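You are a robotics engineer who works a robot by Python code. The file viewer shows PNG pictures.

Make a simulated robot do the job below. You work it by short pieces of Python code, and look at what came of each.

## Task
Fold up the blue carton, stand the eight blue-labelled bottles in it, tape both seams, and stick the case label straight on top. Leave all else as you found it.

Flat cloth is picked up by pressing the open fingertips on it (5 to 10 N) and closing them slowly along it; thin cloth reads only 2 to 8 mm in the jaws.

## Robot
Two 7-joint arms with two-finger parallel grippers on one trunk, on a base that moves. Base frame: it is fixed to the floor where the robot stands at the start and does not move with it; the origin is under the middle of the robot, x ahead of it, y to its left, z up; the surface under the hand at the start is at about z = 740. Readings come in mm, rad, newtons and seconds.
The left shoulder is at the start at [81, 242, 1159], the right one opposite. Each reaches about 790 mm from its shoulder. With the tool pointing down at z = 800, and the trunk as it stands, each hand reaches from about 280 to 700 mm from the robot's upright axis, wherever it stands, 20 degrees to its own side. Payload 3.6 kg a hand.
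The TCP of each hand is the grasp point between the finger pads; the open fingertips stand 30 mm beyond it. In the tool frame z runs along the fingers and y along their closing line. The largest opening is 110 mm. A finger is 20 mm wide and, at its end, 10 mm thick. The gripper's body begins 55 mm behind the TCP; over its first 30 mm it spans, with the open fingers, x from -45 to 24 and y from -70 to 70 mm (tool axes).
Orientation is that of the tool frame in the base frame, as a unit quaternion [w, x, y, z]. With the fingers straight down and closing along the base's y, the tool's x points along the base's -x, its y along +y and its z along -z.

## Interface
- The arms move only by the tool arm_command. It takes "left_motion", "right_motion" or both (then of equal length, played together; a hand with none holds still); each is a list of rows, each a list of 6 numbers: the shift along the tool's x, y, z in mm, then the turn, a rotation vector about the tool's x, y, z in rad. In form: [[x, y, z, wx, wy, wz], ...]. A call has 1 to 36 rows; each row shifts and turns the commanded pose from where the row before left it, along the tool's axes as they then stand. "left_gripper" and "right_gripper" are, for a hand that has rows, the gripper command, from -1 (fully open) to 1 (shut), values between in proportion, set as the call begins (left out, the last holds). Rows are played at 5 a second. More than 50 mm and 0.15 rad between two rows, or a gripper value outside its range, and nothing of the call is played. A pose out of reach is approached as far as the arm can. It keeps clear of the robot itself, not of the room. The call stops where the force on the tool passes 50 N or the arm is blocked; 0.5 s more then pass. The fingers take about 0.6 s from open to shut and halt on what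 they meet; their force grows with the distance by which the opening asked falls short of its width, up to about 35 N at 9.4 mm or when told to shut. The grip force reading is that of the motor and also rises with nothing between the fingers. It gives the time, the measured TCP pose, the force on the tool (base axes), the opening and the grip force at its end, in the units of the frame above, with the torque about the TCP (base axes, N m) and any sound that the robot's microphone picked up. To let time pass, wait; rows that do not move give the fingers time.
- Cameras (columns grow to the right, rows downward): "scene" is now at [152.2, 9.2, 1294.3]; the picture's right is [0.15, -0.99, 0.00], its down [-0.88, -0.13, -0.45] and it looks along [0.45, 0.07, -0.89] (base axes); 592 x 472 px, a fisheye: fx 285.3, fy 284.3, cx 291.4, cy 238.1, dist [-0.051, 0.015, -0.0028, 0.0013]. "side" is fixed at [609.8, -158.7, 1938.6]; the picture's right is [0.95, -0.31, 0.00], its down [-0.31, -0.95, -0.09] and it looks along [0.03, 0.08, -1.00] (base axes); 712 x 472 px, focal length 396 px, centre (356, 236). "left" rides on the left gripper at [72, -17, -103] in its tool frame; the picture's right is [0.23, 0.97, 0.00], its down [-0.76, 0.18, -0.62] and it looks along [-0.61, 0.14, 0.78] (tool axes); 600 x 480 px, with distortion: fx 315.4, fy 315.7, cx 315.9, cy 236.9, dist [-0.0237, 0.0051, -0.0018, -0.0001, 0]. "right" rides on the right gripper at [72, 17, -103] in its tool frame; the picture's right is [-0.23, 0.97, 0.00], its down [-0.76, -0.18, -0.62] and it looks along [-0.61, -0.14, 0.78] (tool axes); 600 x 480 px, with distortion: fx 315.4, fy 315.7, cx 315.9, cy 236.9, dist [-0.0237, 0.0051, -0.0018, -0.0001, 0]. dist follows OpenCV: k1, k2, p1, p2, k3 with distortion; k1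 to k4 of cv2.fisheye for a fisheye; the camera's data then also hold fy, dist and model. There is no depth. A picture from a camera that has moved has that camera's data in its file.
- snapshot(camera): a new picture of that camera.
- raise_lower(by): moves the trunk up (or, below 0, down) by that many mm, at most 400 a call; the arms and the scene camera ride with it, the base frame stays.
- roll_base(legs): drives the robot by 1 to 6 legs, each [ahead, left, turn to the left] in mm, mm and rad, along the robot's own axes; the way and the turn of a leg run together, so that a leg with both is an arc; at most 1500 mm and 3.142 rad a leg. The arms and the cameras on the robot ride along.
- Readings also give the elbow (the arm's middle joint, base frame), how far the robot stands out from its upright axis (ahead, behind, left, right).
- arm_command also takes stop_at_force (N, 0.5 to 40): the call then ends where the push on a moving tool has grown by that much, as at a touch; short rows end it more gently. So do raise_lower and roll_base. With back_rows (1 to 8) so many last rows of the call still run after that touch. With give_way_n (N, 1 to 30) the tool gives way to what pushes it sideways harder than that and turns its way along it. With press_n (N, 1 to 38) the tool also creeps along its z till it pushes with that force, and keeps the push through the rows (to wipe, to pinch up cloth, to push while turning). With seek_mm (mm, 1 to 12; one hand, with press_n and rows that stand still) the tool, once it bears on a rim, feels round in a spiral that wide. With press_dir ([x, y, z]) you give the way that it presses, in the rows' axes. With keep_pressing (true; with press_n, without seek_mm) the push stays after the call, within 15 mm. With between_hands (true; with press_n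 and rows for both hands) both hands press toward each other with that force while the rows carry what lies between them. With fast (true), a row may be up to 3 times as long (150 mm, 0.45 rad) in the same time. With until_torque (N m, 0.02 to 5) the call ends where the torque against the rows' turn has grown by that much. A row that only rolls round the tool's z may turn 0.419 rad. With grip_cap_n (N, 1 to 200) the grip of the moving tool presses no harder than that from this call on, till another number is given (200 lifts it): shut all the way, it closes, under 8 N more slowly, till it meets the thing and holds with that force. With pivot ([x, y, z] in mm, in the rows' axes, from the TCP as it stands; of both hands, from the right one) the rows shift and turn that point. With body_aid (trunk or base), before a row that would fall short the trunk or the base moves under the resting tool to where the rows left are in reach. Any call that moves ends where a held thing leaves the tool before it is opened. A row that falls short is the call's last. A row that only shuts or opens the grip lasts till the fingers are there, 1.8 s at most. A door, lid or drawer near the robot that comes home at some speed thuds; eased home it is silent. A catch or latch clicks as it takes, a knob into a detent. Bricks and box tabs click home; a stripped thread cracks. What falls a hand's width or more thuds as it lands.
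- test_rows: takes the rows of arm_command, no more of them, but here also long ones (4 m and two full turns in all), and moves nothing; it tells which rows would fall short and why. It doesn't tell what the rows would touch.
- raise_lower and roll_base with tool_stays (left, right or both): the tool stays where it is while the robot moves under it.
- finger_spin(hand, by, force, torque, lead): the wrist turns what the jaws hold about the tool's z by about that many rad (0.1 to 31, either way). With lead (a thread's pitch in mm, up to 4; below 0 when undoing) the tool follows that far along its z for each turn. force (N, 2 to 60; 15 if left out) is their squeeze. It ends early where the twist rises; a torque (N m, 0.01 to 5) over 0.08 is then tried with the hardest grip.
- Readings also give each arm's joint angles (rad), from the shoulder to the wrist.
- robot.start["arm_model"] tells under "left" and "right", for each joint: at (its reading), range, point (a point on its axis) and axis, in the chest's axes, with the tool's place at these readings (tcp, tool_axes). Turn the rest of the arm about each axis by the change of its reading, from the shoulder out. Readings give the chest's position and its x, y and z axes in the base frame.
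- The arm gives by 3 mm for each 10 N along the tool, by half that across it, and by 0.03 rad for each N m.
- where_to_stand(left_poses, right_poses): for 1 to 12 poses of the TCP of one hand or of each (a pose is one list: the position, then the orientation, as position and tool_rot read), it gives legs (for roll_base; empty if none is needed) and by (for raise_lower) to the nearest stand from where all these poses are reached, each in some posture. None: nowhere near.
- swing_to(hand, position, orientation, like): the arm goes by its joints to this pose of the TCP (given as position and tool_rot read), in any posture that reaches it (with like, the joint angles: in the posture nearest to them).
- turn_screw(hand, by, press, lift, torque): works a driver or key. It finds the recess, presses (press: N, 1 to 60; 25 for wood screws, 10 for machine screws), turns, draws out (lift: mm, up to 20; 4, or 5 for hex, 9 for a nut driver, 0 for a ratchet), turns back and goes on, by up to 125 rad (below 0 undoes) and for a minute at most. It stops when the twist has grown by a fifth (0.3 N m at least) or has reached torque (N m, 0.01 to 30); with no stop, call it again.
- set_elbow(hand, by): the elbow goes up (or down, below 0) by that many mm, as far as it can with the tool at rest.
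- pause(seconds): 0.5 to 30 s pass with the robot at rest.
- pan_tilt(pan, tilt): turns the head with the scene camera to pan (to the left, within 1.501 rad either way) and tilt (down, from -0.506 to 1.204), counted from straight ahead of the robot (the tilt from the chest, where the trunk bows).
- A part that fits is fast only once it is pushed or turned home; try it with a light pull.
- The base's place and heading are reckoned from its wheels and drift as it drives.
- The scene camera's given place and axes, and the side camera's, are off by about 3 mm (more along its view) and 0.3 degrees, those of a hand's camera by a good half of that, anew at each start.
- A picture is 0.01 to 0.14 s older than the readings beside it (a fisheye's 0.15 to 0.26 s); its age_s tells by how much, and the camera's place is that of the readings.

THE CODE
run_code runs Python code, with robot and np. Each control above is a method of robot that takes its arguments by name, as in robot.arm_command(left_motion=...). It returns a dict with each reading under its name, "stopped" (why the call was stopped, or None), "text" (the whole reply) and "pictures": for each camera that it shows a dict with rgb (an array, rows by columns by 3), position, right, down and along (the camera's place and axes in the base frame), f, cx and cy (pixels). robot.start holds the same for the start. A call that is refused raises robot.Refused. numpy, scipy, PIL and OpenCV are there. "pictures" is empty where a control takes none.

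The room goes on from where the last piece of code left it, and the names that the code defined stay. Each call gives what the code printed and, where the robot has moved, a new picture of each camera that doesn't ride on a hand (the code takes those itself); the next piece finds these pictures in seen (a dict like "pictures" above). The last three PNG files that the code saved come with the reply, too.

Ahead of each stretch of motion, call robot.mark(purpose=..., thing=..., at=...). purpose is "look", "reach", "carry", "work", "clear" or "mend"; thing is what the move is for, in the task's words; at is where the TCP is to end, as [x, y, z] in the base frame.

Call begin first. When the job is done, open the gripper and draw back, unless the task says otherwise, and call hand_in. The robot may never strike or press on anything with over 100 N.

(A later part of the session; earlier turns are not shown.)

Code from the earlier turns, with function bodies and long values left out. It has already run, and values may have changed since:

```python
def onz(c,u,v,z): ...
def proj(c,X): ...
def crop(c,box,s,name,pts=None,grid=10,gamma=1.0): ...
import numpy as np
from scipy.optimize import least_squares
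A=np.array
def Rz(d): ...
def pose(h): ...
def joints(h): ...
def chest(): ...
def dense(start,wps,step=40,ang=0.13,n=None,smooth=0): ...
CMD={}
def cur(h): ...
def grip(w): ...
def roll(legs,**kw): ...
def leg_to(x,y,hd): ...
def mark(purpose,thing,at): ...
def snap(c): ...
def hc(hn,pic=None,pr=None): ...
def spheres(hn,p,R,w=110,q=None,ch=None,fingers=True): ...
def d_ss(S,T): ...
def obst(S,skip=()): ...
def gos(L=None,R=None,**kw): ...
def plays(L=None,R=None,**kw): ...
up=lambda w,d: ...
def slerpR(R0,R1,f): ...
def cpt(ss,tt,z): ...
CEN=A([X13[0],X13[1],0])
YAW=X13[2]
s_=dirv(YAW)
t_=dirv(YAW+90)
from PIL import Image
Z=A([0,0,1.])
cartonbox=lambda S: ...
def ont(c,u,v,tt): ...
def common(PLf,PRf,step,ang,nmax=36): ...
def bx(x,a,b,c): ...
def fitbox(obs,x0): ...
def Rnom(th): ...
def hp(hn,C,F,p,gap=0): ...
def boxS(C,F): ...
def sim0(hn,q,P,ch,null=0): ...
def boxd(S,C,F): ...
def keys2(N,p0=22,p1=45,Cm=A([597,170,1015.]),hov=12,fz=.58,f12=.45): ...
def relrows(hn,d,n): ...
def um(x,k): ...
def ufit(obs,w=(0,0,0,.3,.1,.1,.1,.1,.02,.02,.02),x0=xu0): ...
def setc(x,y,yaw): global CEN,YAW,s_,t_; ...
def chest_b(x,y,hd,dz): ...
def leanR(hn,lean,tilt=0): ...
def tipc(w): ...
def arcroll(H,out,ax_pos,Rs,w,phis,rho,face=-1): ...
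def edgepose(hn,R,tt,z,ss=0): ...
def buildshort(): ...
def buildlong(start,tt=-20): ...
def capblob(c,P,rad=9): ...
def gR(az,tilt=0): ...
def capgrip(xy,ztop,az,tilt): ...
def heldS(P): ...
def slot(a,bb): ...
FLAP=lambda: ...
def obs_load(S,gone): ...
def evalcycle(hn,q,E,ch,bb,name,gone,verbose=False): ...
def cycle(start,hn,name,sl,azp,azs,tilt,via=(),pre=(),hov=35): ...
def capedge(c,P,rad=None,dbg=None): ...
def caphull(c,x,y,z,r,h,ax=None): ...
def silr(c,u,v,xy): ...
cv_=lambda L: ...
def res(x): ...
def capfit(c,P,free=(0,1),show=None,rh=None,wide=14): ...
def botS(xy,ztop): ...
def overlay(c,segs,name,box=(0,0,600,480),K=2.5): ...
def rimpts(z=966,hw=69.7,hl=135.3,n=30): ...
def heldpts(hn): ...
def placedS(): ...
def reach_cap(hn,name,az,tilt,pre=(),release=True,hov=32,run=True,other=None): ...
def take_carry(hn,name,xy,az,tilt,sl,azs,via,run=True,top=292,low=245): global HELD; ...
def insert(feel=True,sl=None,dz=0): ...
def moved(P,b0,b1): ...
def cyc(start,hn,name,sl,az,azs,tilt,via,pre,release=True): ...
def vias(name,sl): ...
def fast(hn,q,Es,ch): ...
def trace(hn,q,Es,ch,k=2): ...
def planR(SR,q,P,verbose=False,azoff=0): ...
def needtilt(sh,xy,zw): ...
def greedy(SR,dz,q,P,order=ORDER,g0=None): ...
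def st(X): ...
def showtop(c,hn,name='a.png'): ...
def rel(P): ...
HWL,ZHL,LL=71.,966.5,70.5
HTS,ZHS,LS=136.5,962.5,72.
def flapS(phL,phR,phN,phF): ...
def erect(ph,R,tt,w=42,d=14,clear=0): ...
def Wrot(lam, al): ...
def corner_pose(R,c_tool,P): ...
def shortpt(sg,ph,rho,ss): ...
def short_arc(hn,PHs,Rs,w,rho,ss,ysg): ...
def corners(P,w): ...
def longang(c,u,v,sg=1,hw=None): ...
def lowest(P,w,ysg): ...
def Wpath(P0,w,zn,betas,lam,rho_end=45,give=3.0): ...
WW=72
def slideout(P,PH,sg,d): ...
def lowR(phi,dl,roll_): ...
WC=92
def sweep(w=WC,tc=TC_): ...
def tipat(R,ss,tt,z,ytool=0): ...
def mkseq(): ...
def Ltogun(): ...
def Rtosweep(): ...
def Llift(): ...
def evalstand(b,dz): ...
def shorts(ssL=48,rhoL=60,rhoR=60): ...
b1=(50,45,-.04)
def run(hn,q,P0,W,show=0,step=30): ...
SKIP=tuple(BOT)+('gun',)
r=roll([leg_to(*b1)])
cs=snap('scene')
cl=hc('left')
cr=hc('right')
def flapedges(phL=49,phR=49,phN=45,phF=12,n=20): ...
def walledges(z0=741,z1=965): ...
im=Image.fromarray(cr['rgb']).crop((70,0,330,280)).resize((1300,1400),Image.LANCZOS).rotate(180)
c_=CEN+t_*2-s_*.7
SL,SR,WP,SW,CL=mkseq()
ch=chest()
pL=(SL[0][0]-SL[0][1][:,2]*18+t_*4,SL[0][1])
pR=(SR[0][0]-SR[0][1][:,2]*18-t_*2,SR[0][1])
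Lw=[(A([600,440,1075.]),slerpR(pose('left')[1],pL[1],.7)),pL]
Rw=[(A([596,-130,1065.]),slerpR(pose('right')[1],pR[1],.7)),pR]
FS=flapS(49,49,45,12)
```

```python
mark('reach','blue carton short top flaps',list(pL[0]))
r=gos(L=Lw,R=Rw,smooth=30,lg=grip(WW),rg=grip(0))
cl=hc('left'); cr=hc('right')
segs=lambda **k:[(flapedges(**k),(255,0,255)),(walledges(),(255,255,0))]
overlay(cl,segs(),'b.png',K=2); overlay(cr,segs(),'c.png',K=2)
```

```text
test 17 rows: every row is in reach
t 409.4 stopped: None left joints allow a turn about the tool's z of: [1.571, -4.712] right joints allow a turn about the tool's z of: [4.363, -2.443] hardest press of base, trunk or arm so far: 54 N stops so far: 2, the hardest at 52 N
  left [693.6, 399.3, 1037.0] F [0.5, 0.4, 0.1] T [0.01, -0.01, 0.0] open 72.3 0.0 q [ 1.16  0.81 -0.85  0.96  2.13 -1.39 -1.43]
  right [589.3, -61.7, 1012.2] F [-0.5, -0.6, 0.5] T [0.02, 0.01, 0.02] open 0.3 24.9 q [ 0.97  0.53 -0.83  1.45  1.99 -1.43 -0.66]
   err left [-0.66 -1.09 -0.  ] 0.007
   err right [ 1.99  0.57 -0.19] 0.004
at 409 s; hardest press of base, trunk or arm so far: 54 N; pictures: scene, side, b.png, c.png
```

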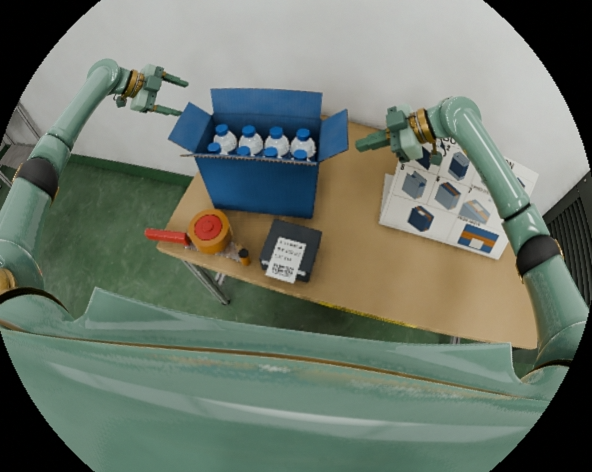

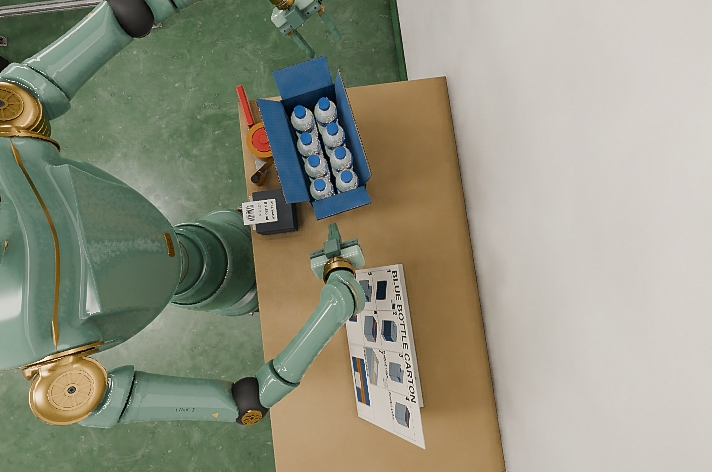

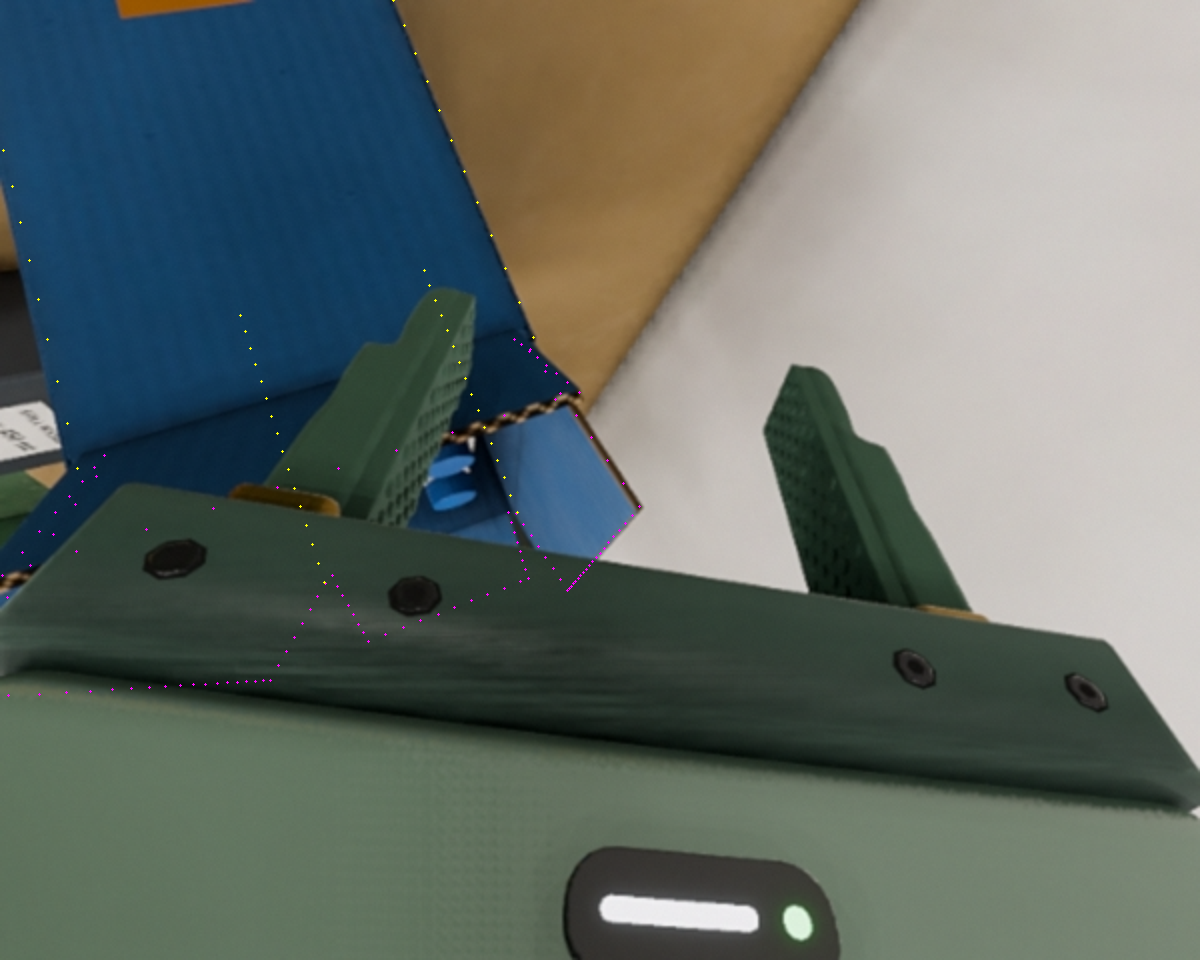

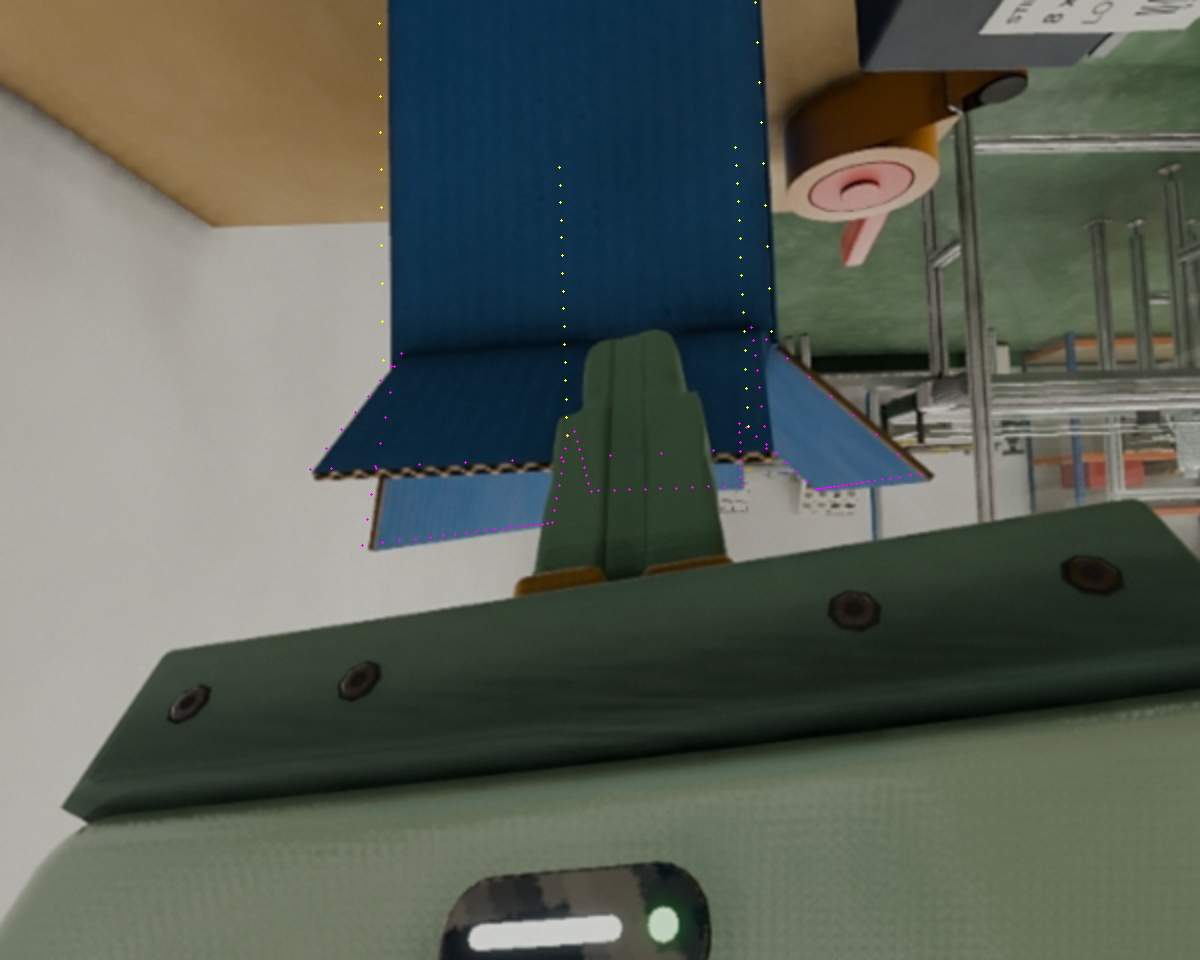

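```python
c_=CEN-s_*2; setc(c_[0],c_[1],-0.55)
SL,SR,WP,SW,CL=mkseq(); CMD.clear()
ix=[0,2,3,4,5,6,7,8,9,10,11,12,13,14,15,16,17,17]
mark('work','blue carton short top flaps',list(SL[-1][0]))
r=plays(L=[SL[i] for i in ix],R=[SR[i] for i in ix])
for hn,w,y in(('left',WW,-1),('right',0,0)):
    X=lowest(pose(hn),w,y); print(hn,st(X),X[2].round(1))
cl=hc('left'); cr=hc('right')
overlay(cl,segs(phL=-93,phR=-99),'b.png',K=2); overlay(cr,segs(phL=-93,phR=-99),'c.png',K=2)
cs=snap('scene'); crop(cs,(150,40,400,240),5,'a.png',grid=0)
```

```text
test 18 rows: every row is in reach
t 413.4 stopped: None left joints allow a turn about the tool's z of: [2.094, -3.84] right joints allow a turn about the tool's z of: [3.491, -2.443] hardest press of base, trunk or arm so far: 54 N stops so far: 2, the hardest at 52 N
  left [692.1, 265.6, 1015.3] F [0.6, 3.7, 3.8] T [0.17, 0.06, -0.07] open 71.8 0.1 q [ 1.16  0.76 -1.09  1.44  1.44 -1.07 -0.8 ]
  right [587.2, 67.5, 987.2] F [0.8, -1.6, 4.6] T [0.02, 0.03, 0.06] open 0.3 23.9 q [ 1.05  0.24 -1.    1.33  1.69 -1.34 -0.47]
   err left [-0.18  2.89  1.54] 0.011
   err right [-0.53 -1.07  2.71] 0.005
left [46.2 93.4] 962.7
right [-45.  -91.6] 957.5
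at 413 s; hardest press of base, trunk or arm so far: 54 N; pictures: scene, side, b.png, c.png, a.png
```

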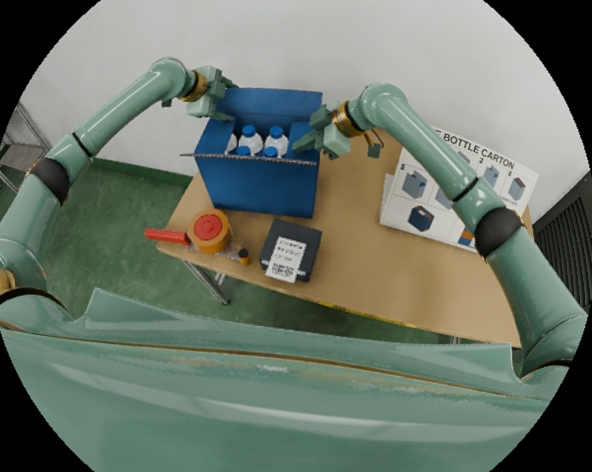

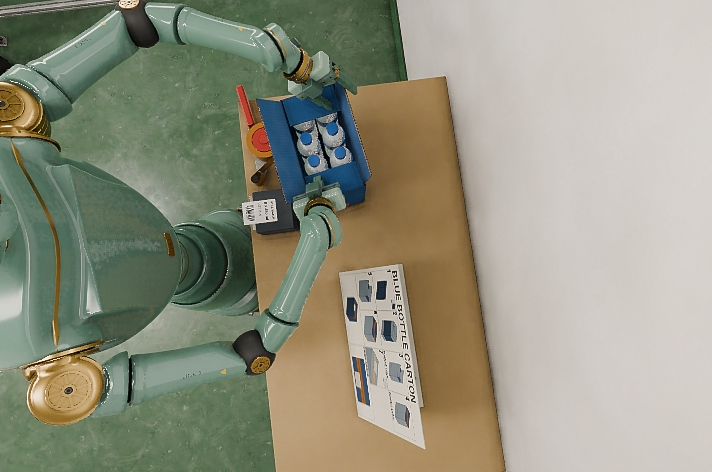

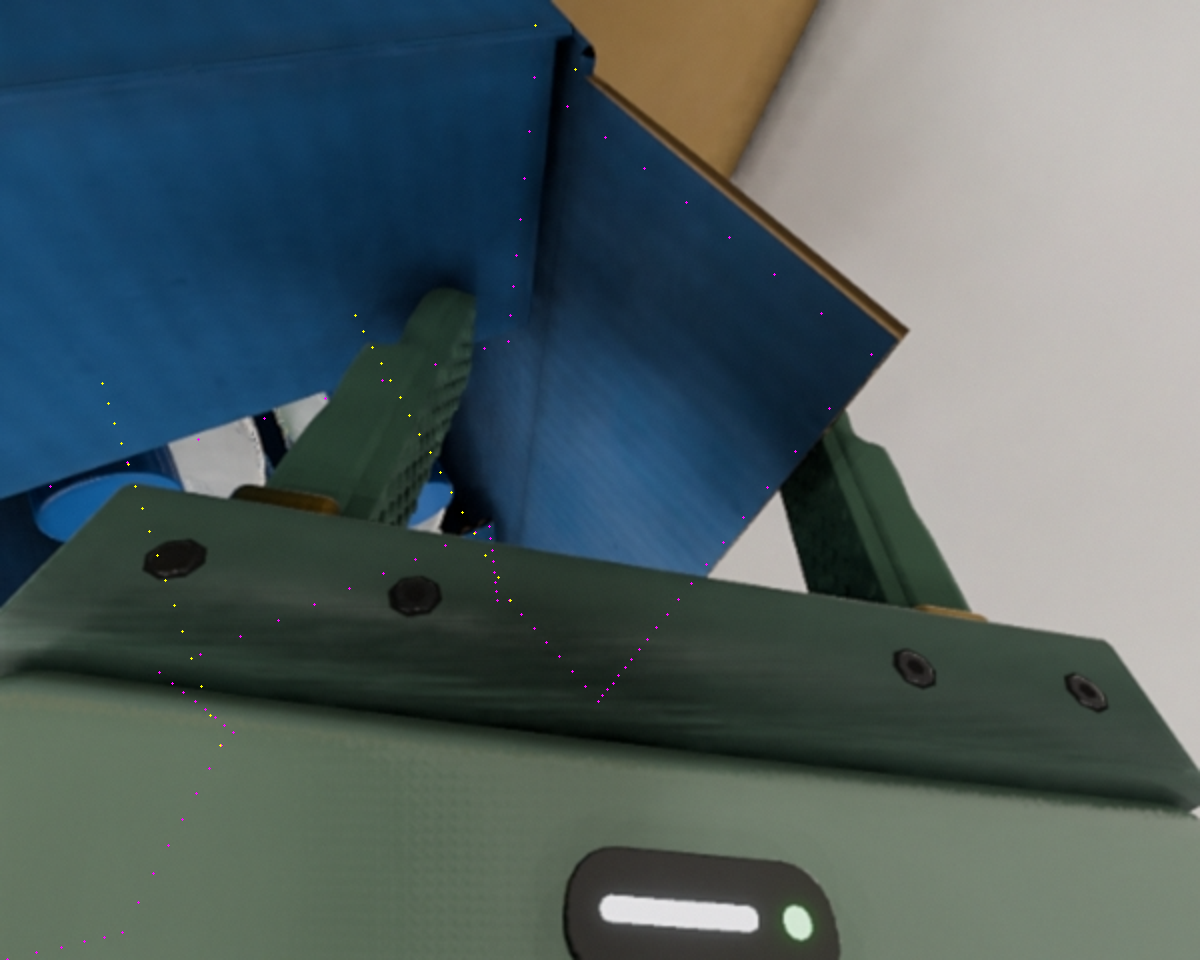

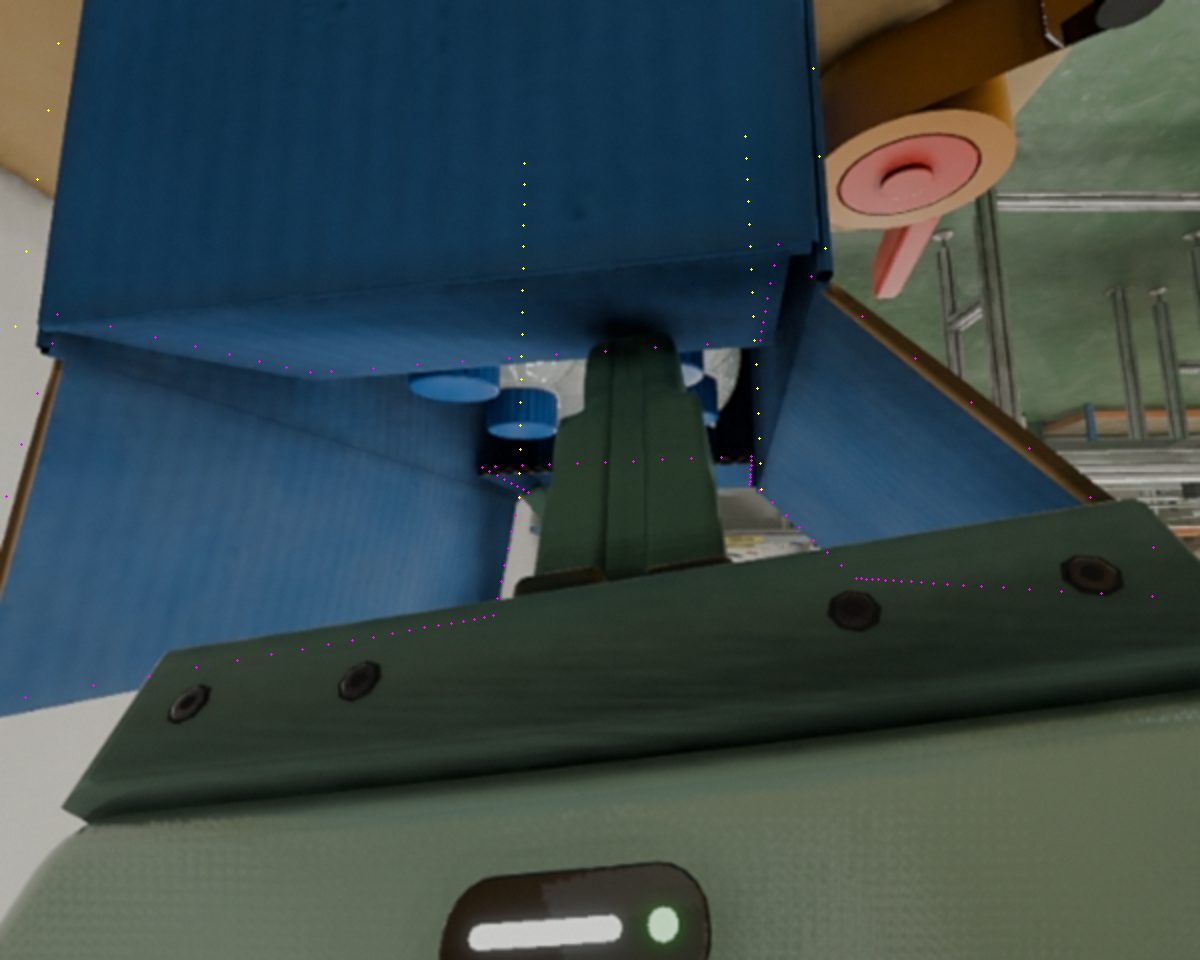

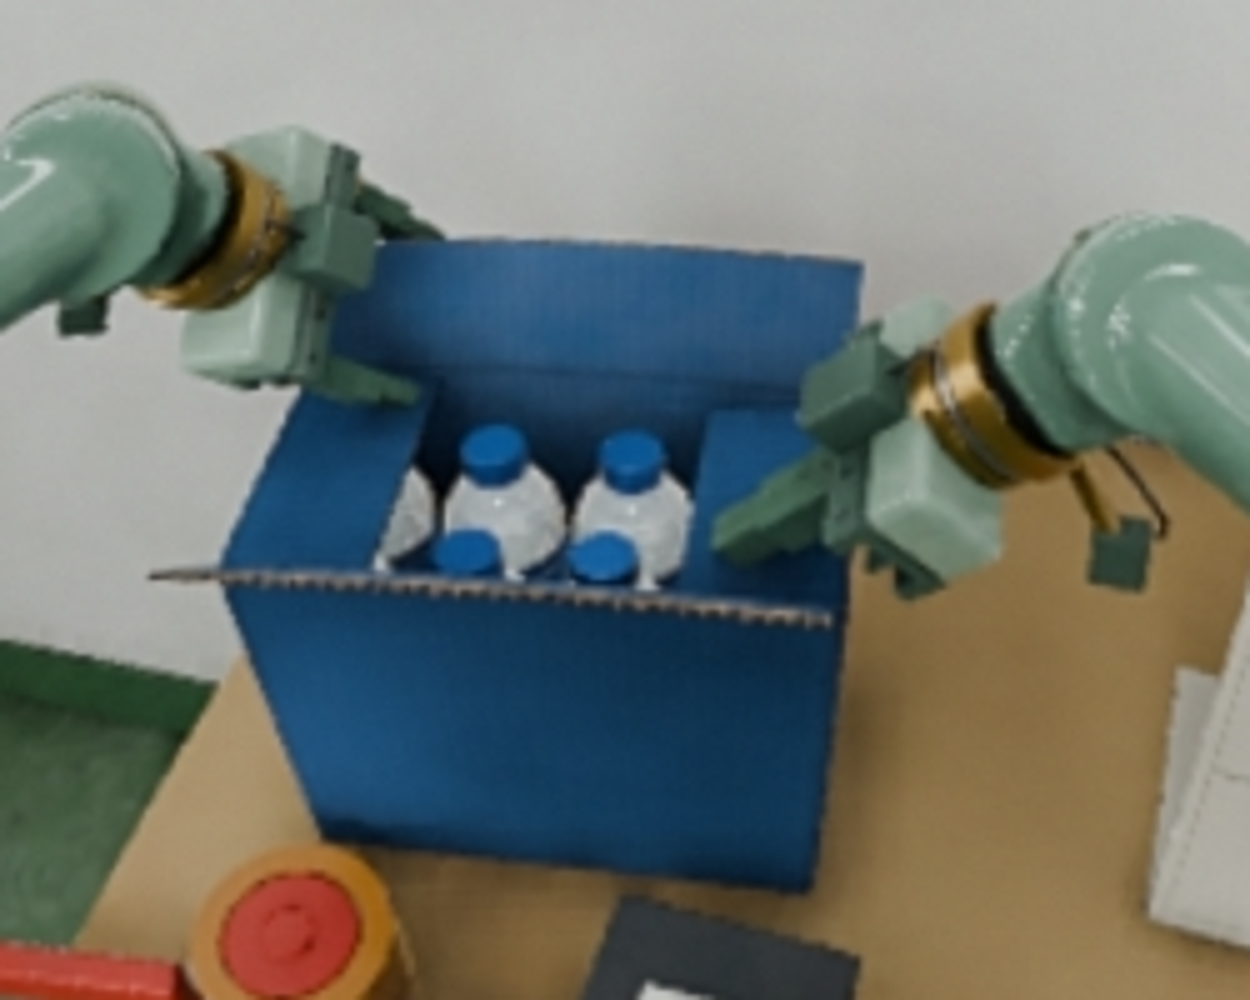

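```python
Lw=[(P[0]+t_*2,P[1]) for P in WP]; Lw=Lw+[Lw[-1]]
Rw=[up(SR[-1],-min(3.5,1.8*(i+1))) for i in range(len(Lw))]
mark('work','blue carton far long top flap',list(Lw[-1][0]))
r=plays(L=Lw,R=Rw)
print(corners(pose('left'),WW))
cl=hc('left'); cr=hc('right')
overlay(cl,segs(phL=-93,phR=-99,phF=-88),'b.png',K=2); overlay(cr,segs(phL=-93,phR=-99,phF=-88),'c.png',K=2)
cs=snap('scene'); crop(cs,(150,40,400,240),5,'a.png',grid=0)
```

```text
test 14 rows: every row is in reach
t 416.4 stopped: None left joints allow a turn about the tool's z of: [2.443, -4.189] right joints allow a turn about the tool's z of: [3.491, -2.443] hardest press of base, trunk or arm so far: 54 N stops so far: 2, the hardest at 52 N
  left [614.5, 266.5, 999.6] F [-1.1, -0.2, 9.6] T [0.01, -0.15, -0.06] open 71.6 0.0 q [ 1.27  0.76 -1.19  1.4   1.99 -1.59 -0.56]
  right [589.3, 68.8, 985.5] F [2.9, 1.1, 9.6] T [0.17, -0.07, -0.05] open 0.3 24.5 q [ 1.04  0.24 -1.    1.33  1.68 -1.33 -0.48]
   err left [-1.15  1.05  5.53] 0.011
   err right [1.57 0.23 4.51] 0.014
[[-57.  75. 970.]
 [ 34.  75. 980.]
 [-56.  93. 963.]
 [ 34.  93. 973.]]
at 416 s; hardest press of base, trunk or arm so far: 54 N; pictures: scene, side, b.png, c.png, a.png
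```

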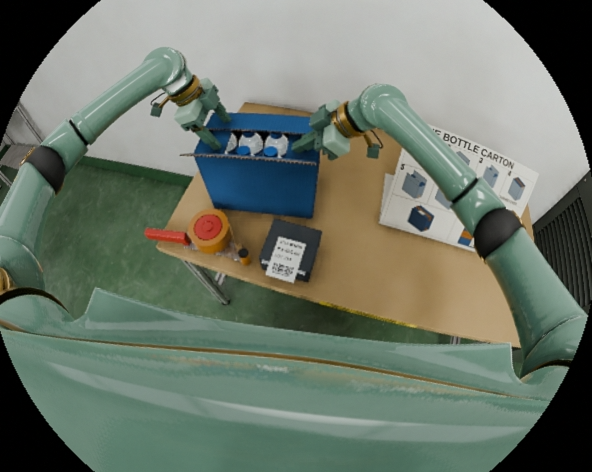

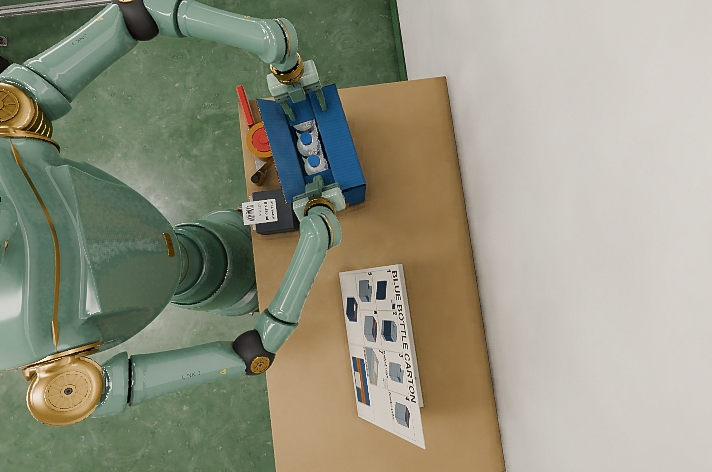

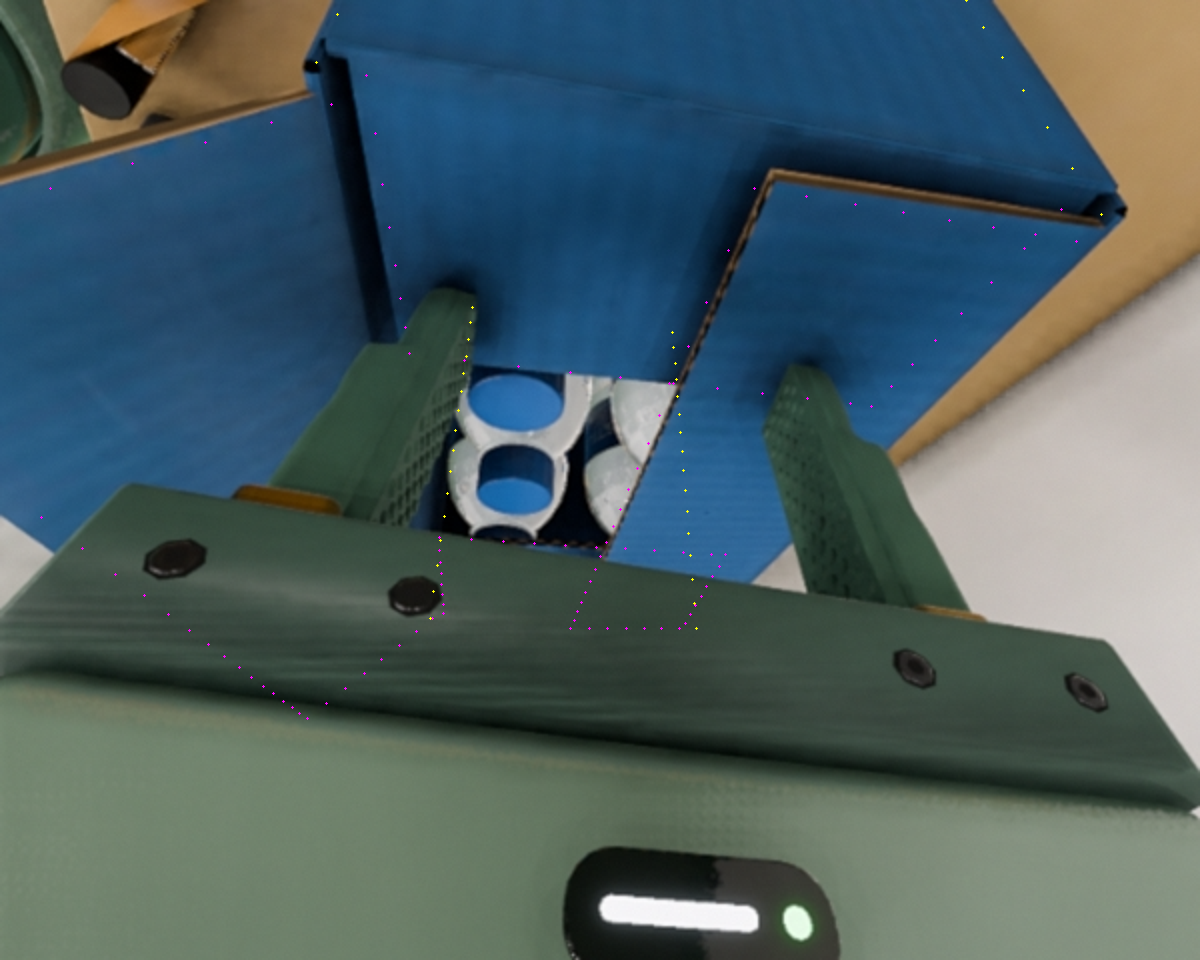

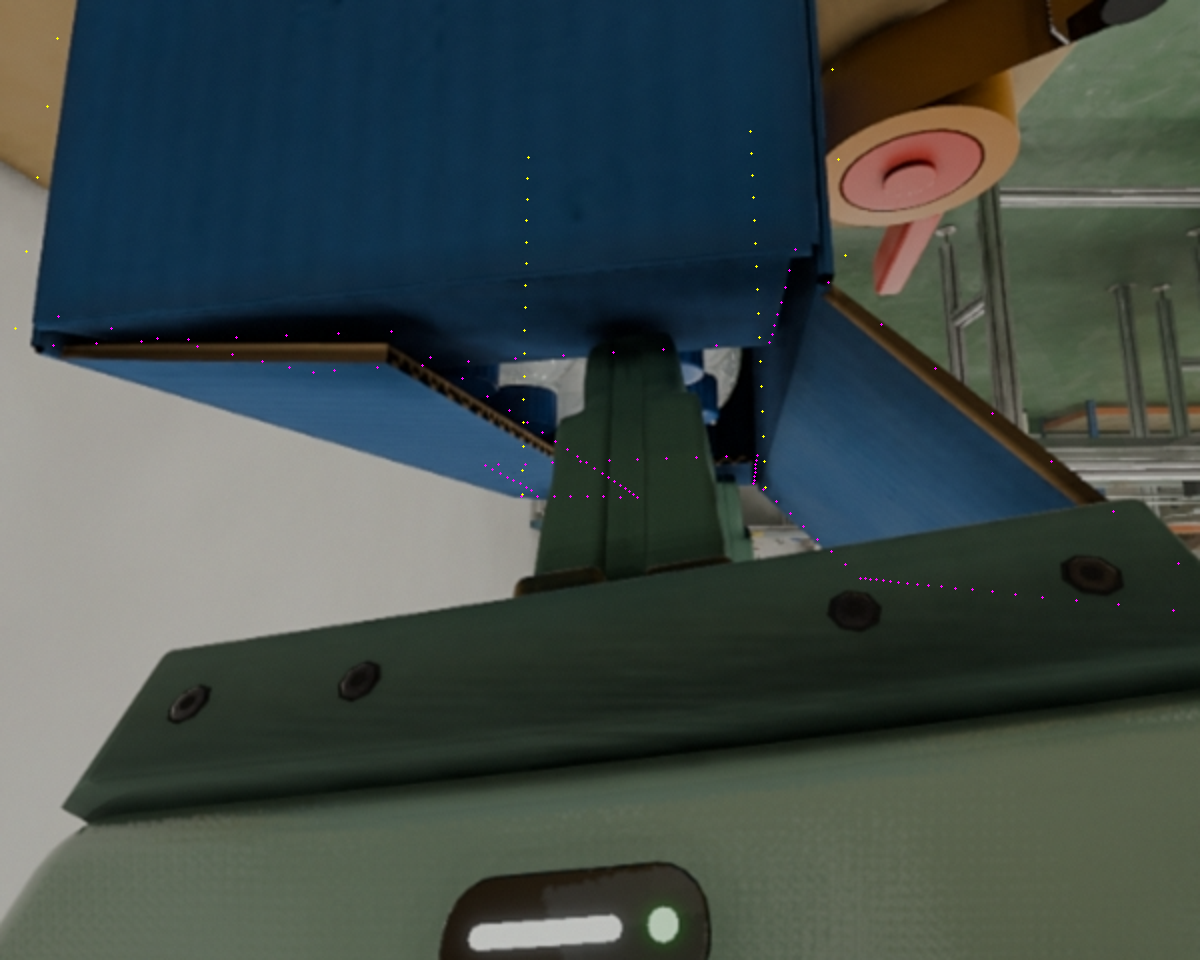

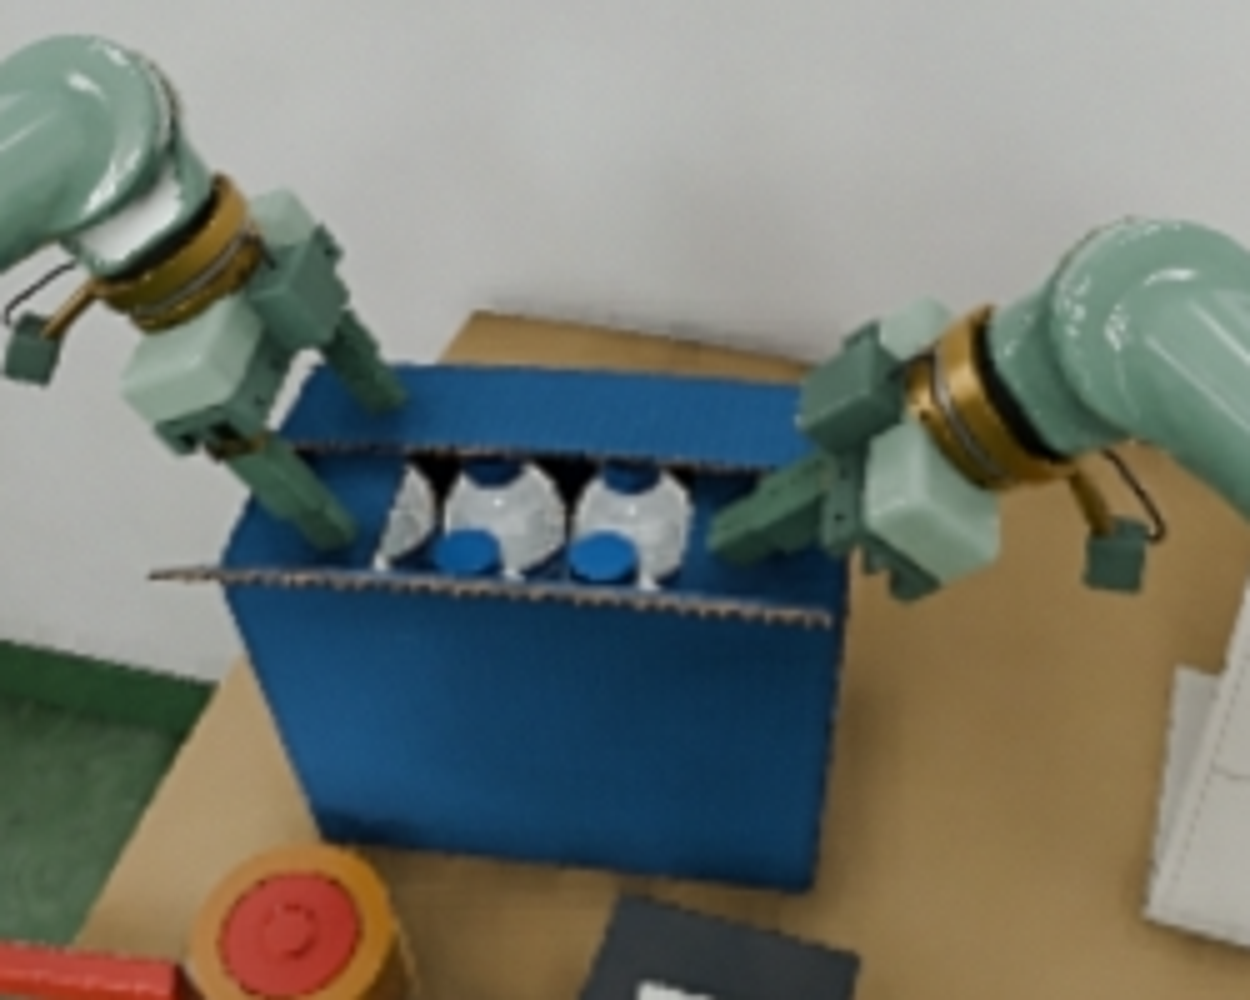

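```python
clW,crW=cl,cr
def z4(c,boxes,name,K=10):
    ims=[]
    for b in boxes:
        crop(c,b,K,'tmp.png',grid=5,gamma=.7); ims.append(np.array(Image.open('tmp.png').convert('RGB')))
    return np.hstack(ims)
Image.fromarray(np.vstack([z4(cl,[(135,10,195,60),(520,75,580,125)],''),z4(cr,[(5,145,65,195),(380,110,440,160)],'')])).save('a.png')
import os; os.remove('tmp.png')
```

```text
at 416 s; hardest press of base, trunk or arm so far: 54 N; pictures: a.png
```

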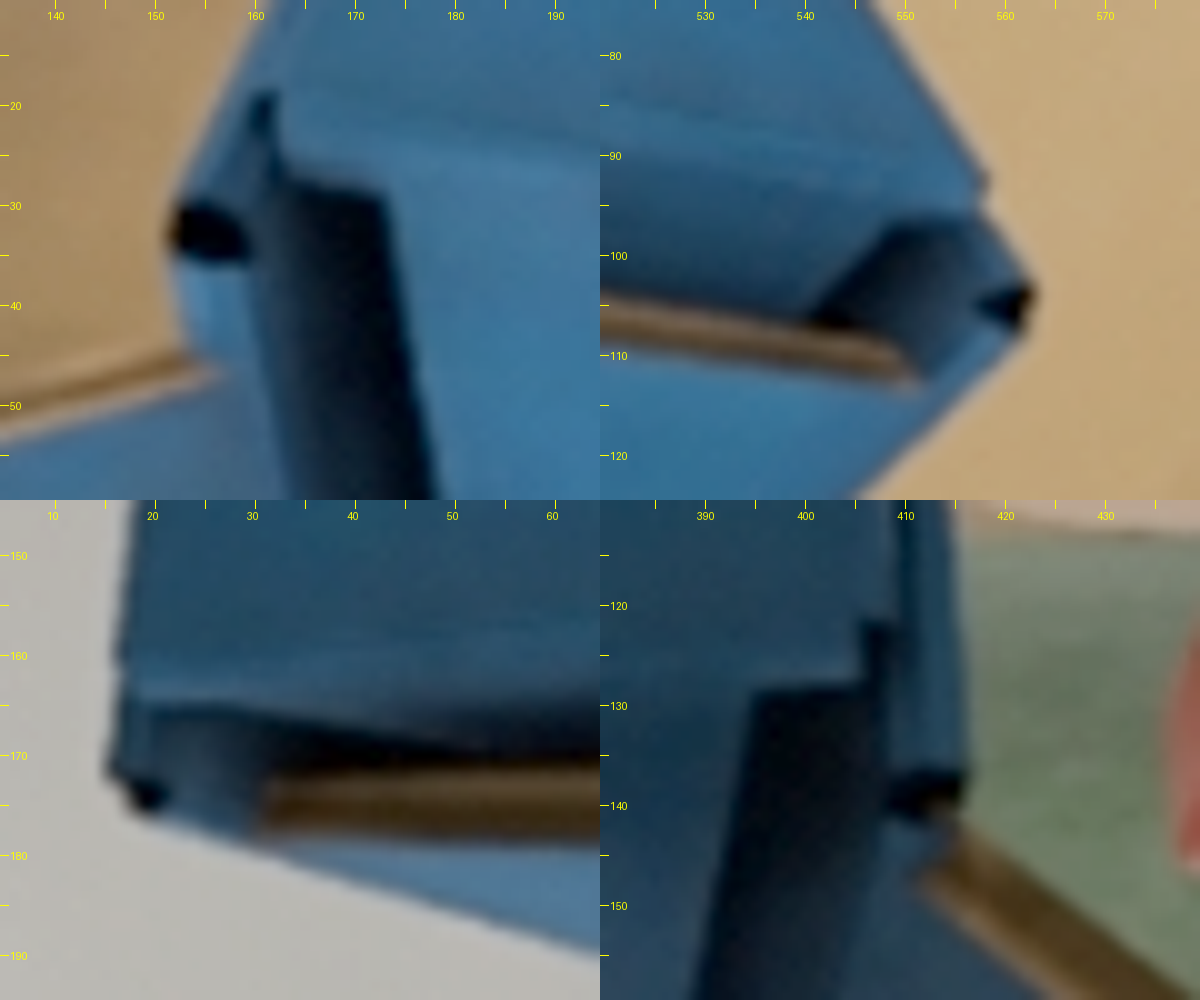

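```python
ob=[(clW,(155.5,30.2),-1,1),(clW,(560.5,103.5),1,1),(crW,(17.5,172),1,-1),(crW,(412.5,137),-1,-1)]
def res_(v):
    s=Rz(v[2])@A([1.,0,0]); t=Rz(v[2])@A([0,1.,0]); C=A([v[0],v[1],0]); o=[]
    for c,uv,a,b_ in ob: o+=list(proj(c,[C+s*a*v[3]+t*b_*v[4]+Z*v[5]])[0]-uv)
    return o+[(v[3]-71)*1.5]
f=least_squares(res_,[CEN[0],CEN[1],YAW,71,137,966.5]); print(f.x.round(2),f.fun.round(1),CEN,YAW)
v=f.x; CEN0=(CEN.copy(),YAW); setc(*v[:3])
print('far tip L',st(onz(clW,386,87.5,974)),'R',ont(crW,195,176,-133))
print('short hinge R',[ont(crW,u,v_,-138.5).round(1) for u,v_ in((60,157),(395,123))])
print('short top R',[ont(crW,u,v_,-136.5).round(1) for u,v_ in((25,164.8),(400,128))])
print('short hinge L',[st(onz(clW,u,v_,962.5)) for u,v_ in((163,19),(557,92))])
```

```text
[629.51 175.27  -0.06  73.14 136.76 966.01] [ 0.3 -1.6 -2.   0.5 -0.8  0.2 -0.6  1.2  3.2] [627.83 171.83   0.  ] -0.55
far tip L [  0.3 135.6] R [  -0.25 -133.    971.49]
short hinge R [array([  51.5, -138.5,  962.4]), array([ -68.3, -138.5,  961.6])]
short top R [array([  70. , -136.5,  963.2]), array([ -69.9, -136.5,  962.3])]
short hinge L [array([-71.6, 138.1]), array([ 71.7, 139.3])]
at 416 s; hardest press of base, trunk or arm so far: 54 N; pictures: none, as the robot has not moved
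```

```python
SL_,SR_,WP_=SL,SR,WP
SL,SR,WP,SW,CL=mkseq()
l0=cur('left'); r0=cur('right')
Lw=[(l0[0]+[1,0,12],l0[1]),(l0[0]+[3,0,32],l0[1]),(l0[0]+[5,3,55],l0[1]),(l0[0]+[2,12,80],slerpR(l0[1],gR(0),.06)),(l0[0]+[-8,28,98],slerpR(l0[1],gR(0),.13))]
Rw=[(r0[0]+[0,0,10],r0[1]),(r0[0]+[-2,0,30],r0[1]),(r0[0]+[-5,3,55],r0[1]),(r0[0]+[-10,10,80],slerpR(r0[1],SW[0][1],.1)),(r0[0]+[-16,22,100],slerpR(r0[1],SW[0][1],.2))]
FS=flapS(None,None,45,-40)
print([round(d_ss(spheres('right',*P,w=0),FS)) for P in Rw],[round(d_ss(spheres('left',*P,w=WW),flapS(None,None,45,None))) for P in Lw], round(d_ss(spheres('right',*Rw[-1],w=WC),FS)))
mark('clear','blue carton top flaps',list(Lw[-1][0]))
r=plays(L=Lw,R=Rw)
cl=hc('left'); cr=hc('right')
overlay(cl,segs(phL=-86,phR=-86,phF=-40),'b.png',K=2); overlay(cr,segs(phL=-86,phR=-86,phF=-40),'c.png',K=2)
cs=snap('scene'); crop(cs,(150,40,400,240),5,'a.png',grid=0)
```

```text
[18, 26, 42, 57, 68] [15, 30, 47, 63, 70] 32
test 5 rows: every row is in reach
t 417.9 stopped: None left joints allow a turn about the tool's z of: [2.967, -3.665] right joints allow a turn about the tool's z of: [2.967, -2.793] hardest press of base, trunk or arm so far: 54 N stops so far: 2, the hardest at 52 N
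  left [607.6, 295.2, 1091.3] F [-1.0, 0.3, 0.0] T [0.0, 0.0, -0.01] open 72.2 0.0 q [ 1.47  0.85 -1.23  1.48  2.16 -1.79 -0.2 ]
  right [571.3, 89.9, 1079.9] F [0.2, -0.1, 0.1] T [-0.01, 0.03, 0.03] open 0.3 24.0 q [ 1.18  0.27 -1.03  1.58  1.61 -1.38 -0.06]
   err left [-0.05  1.75 -0.77] 0.003
   err right [-0.43 -0.67 -1.09] 0.007
at 418 s; hardest press of base, trunk or arm so far: 54 N; pictures: scene, side, b.png, c.png, a.png
```

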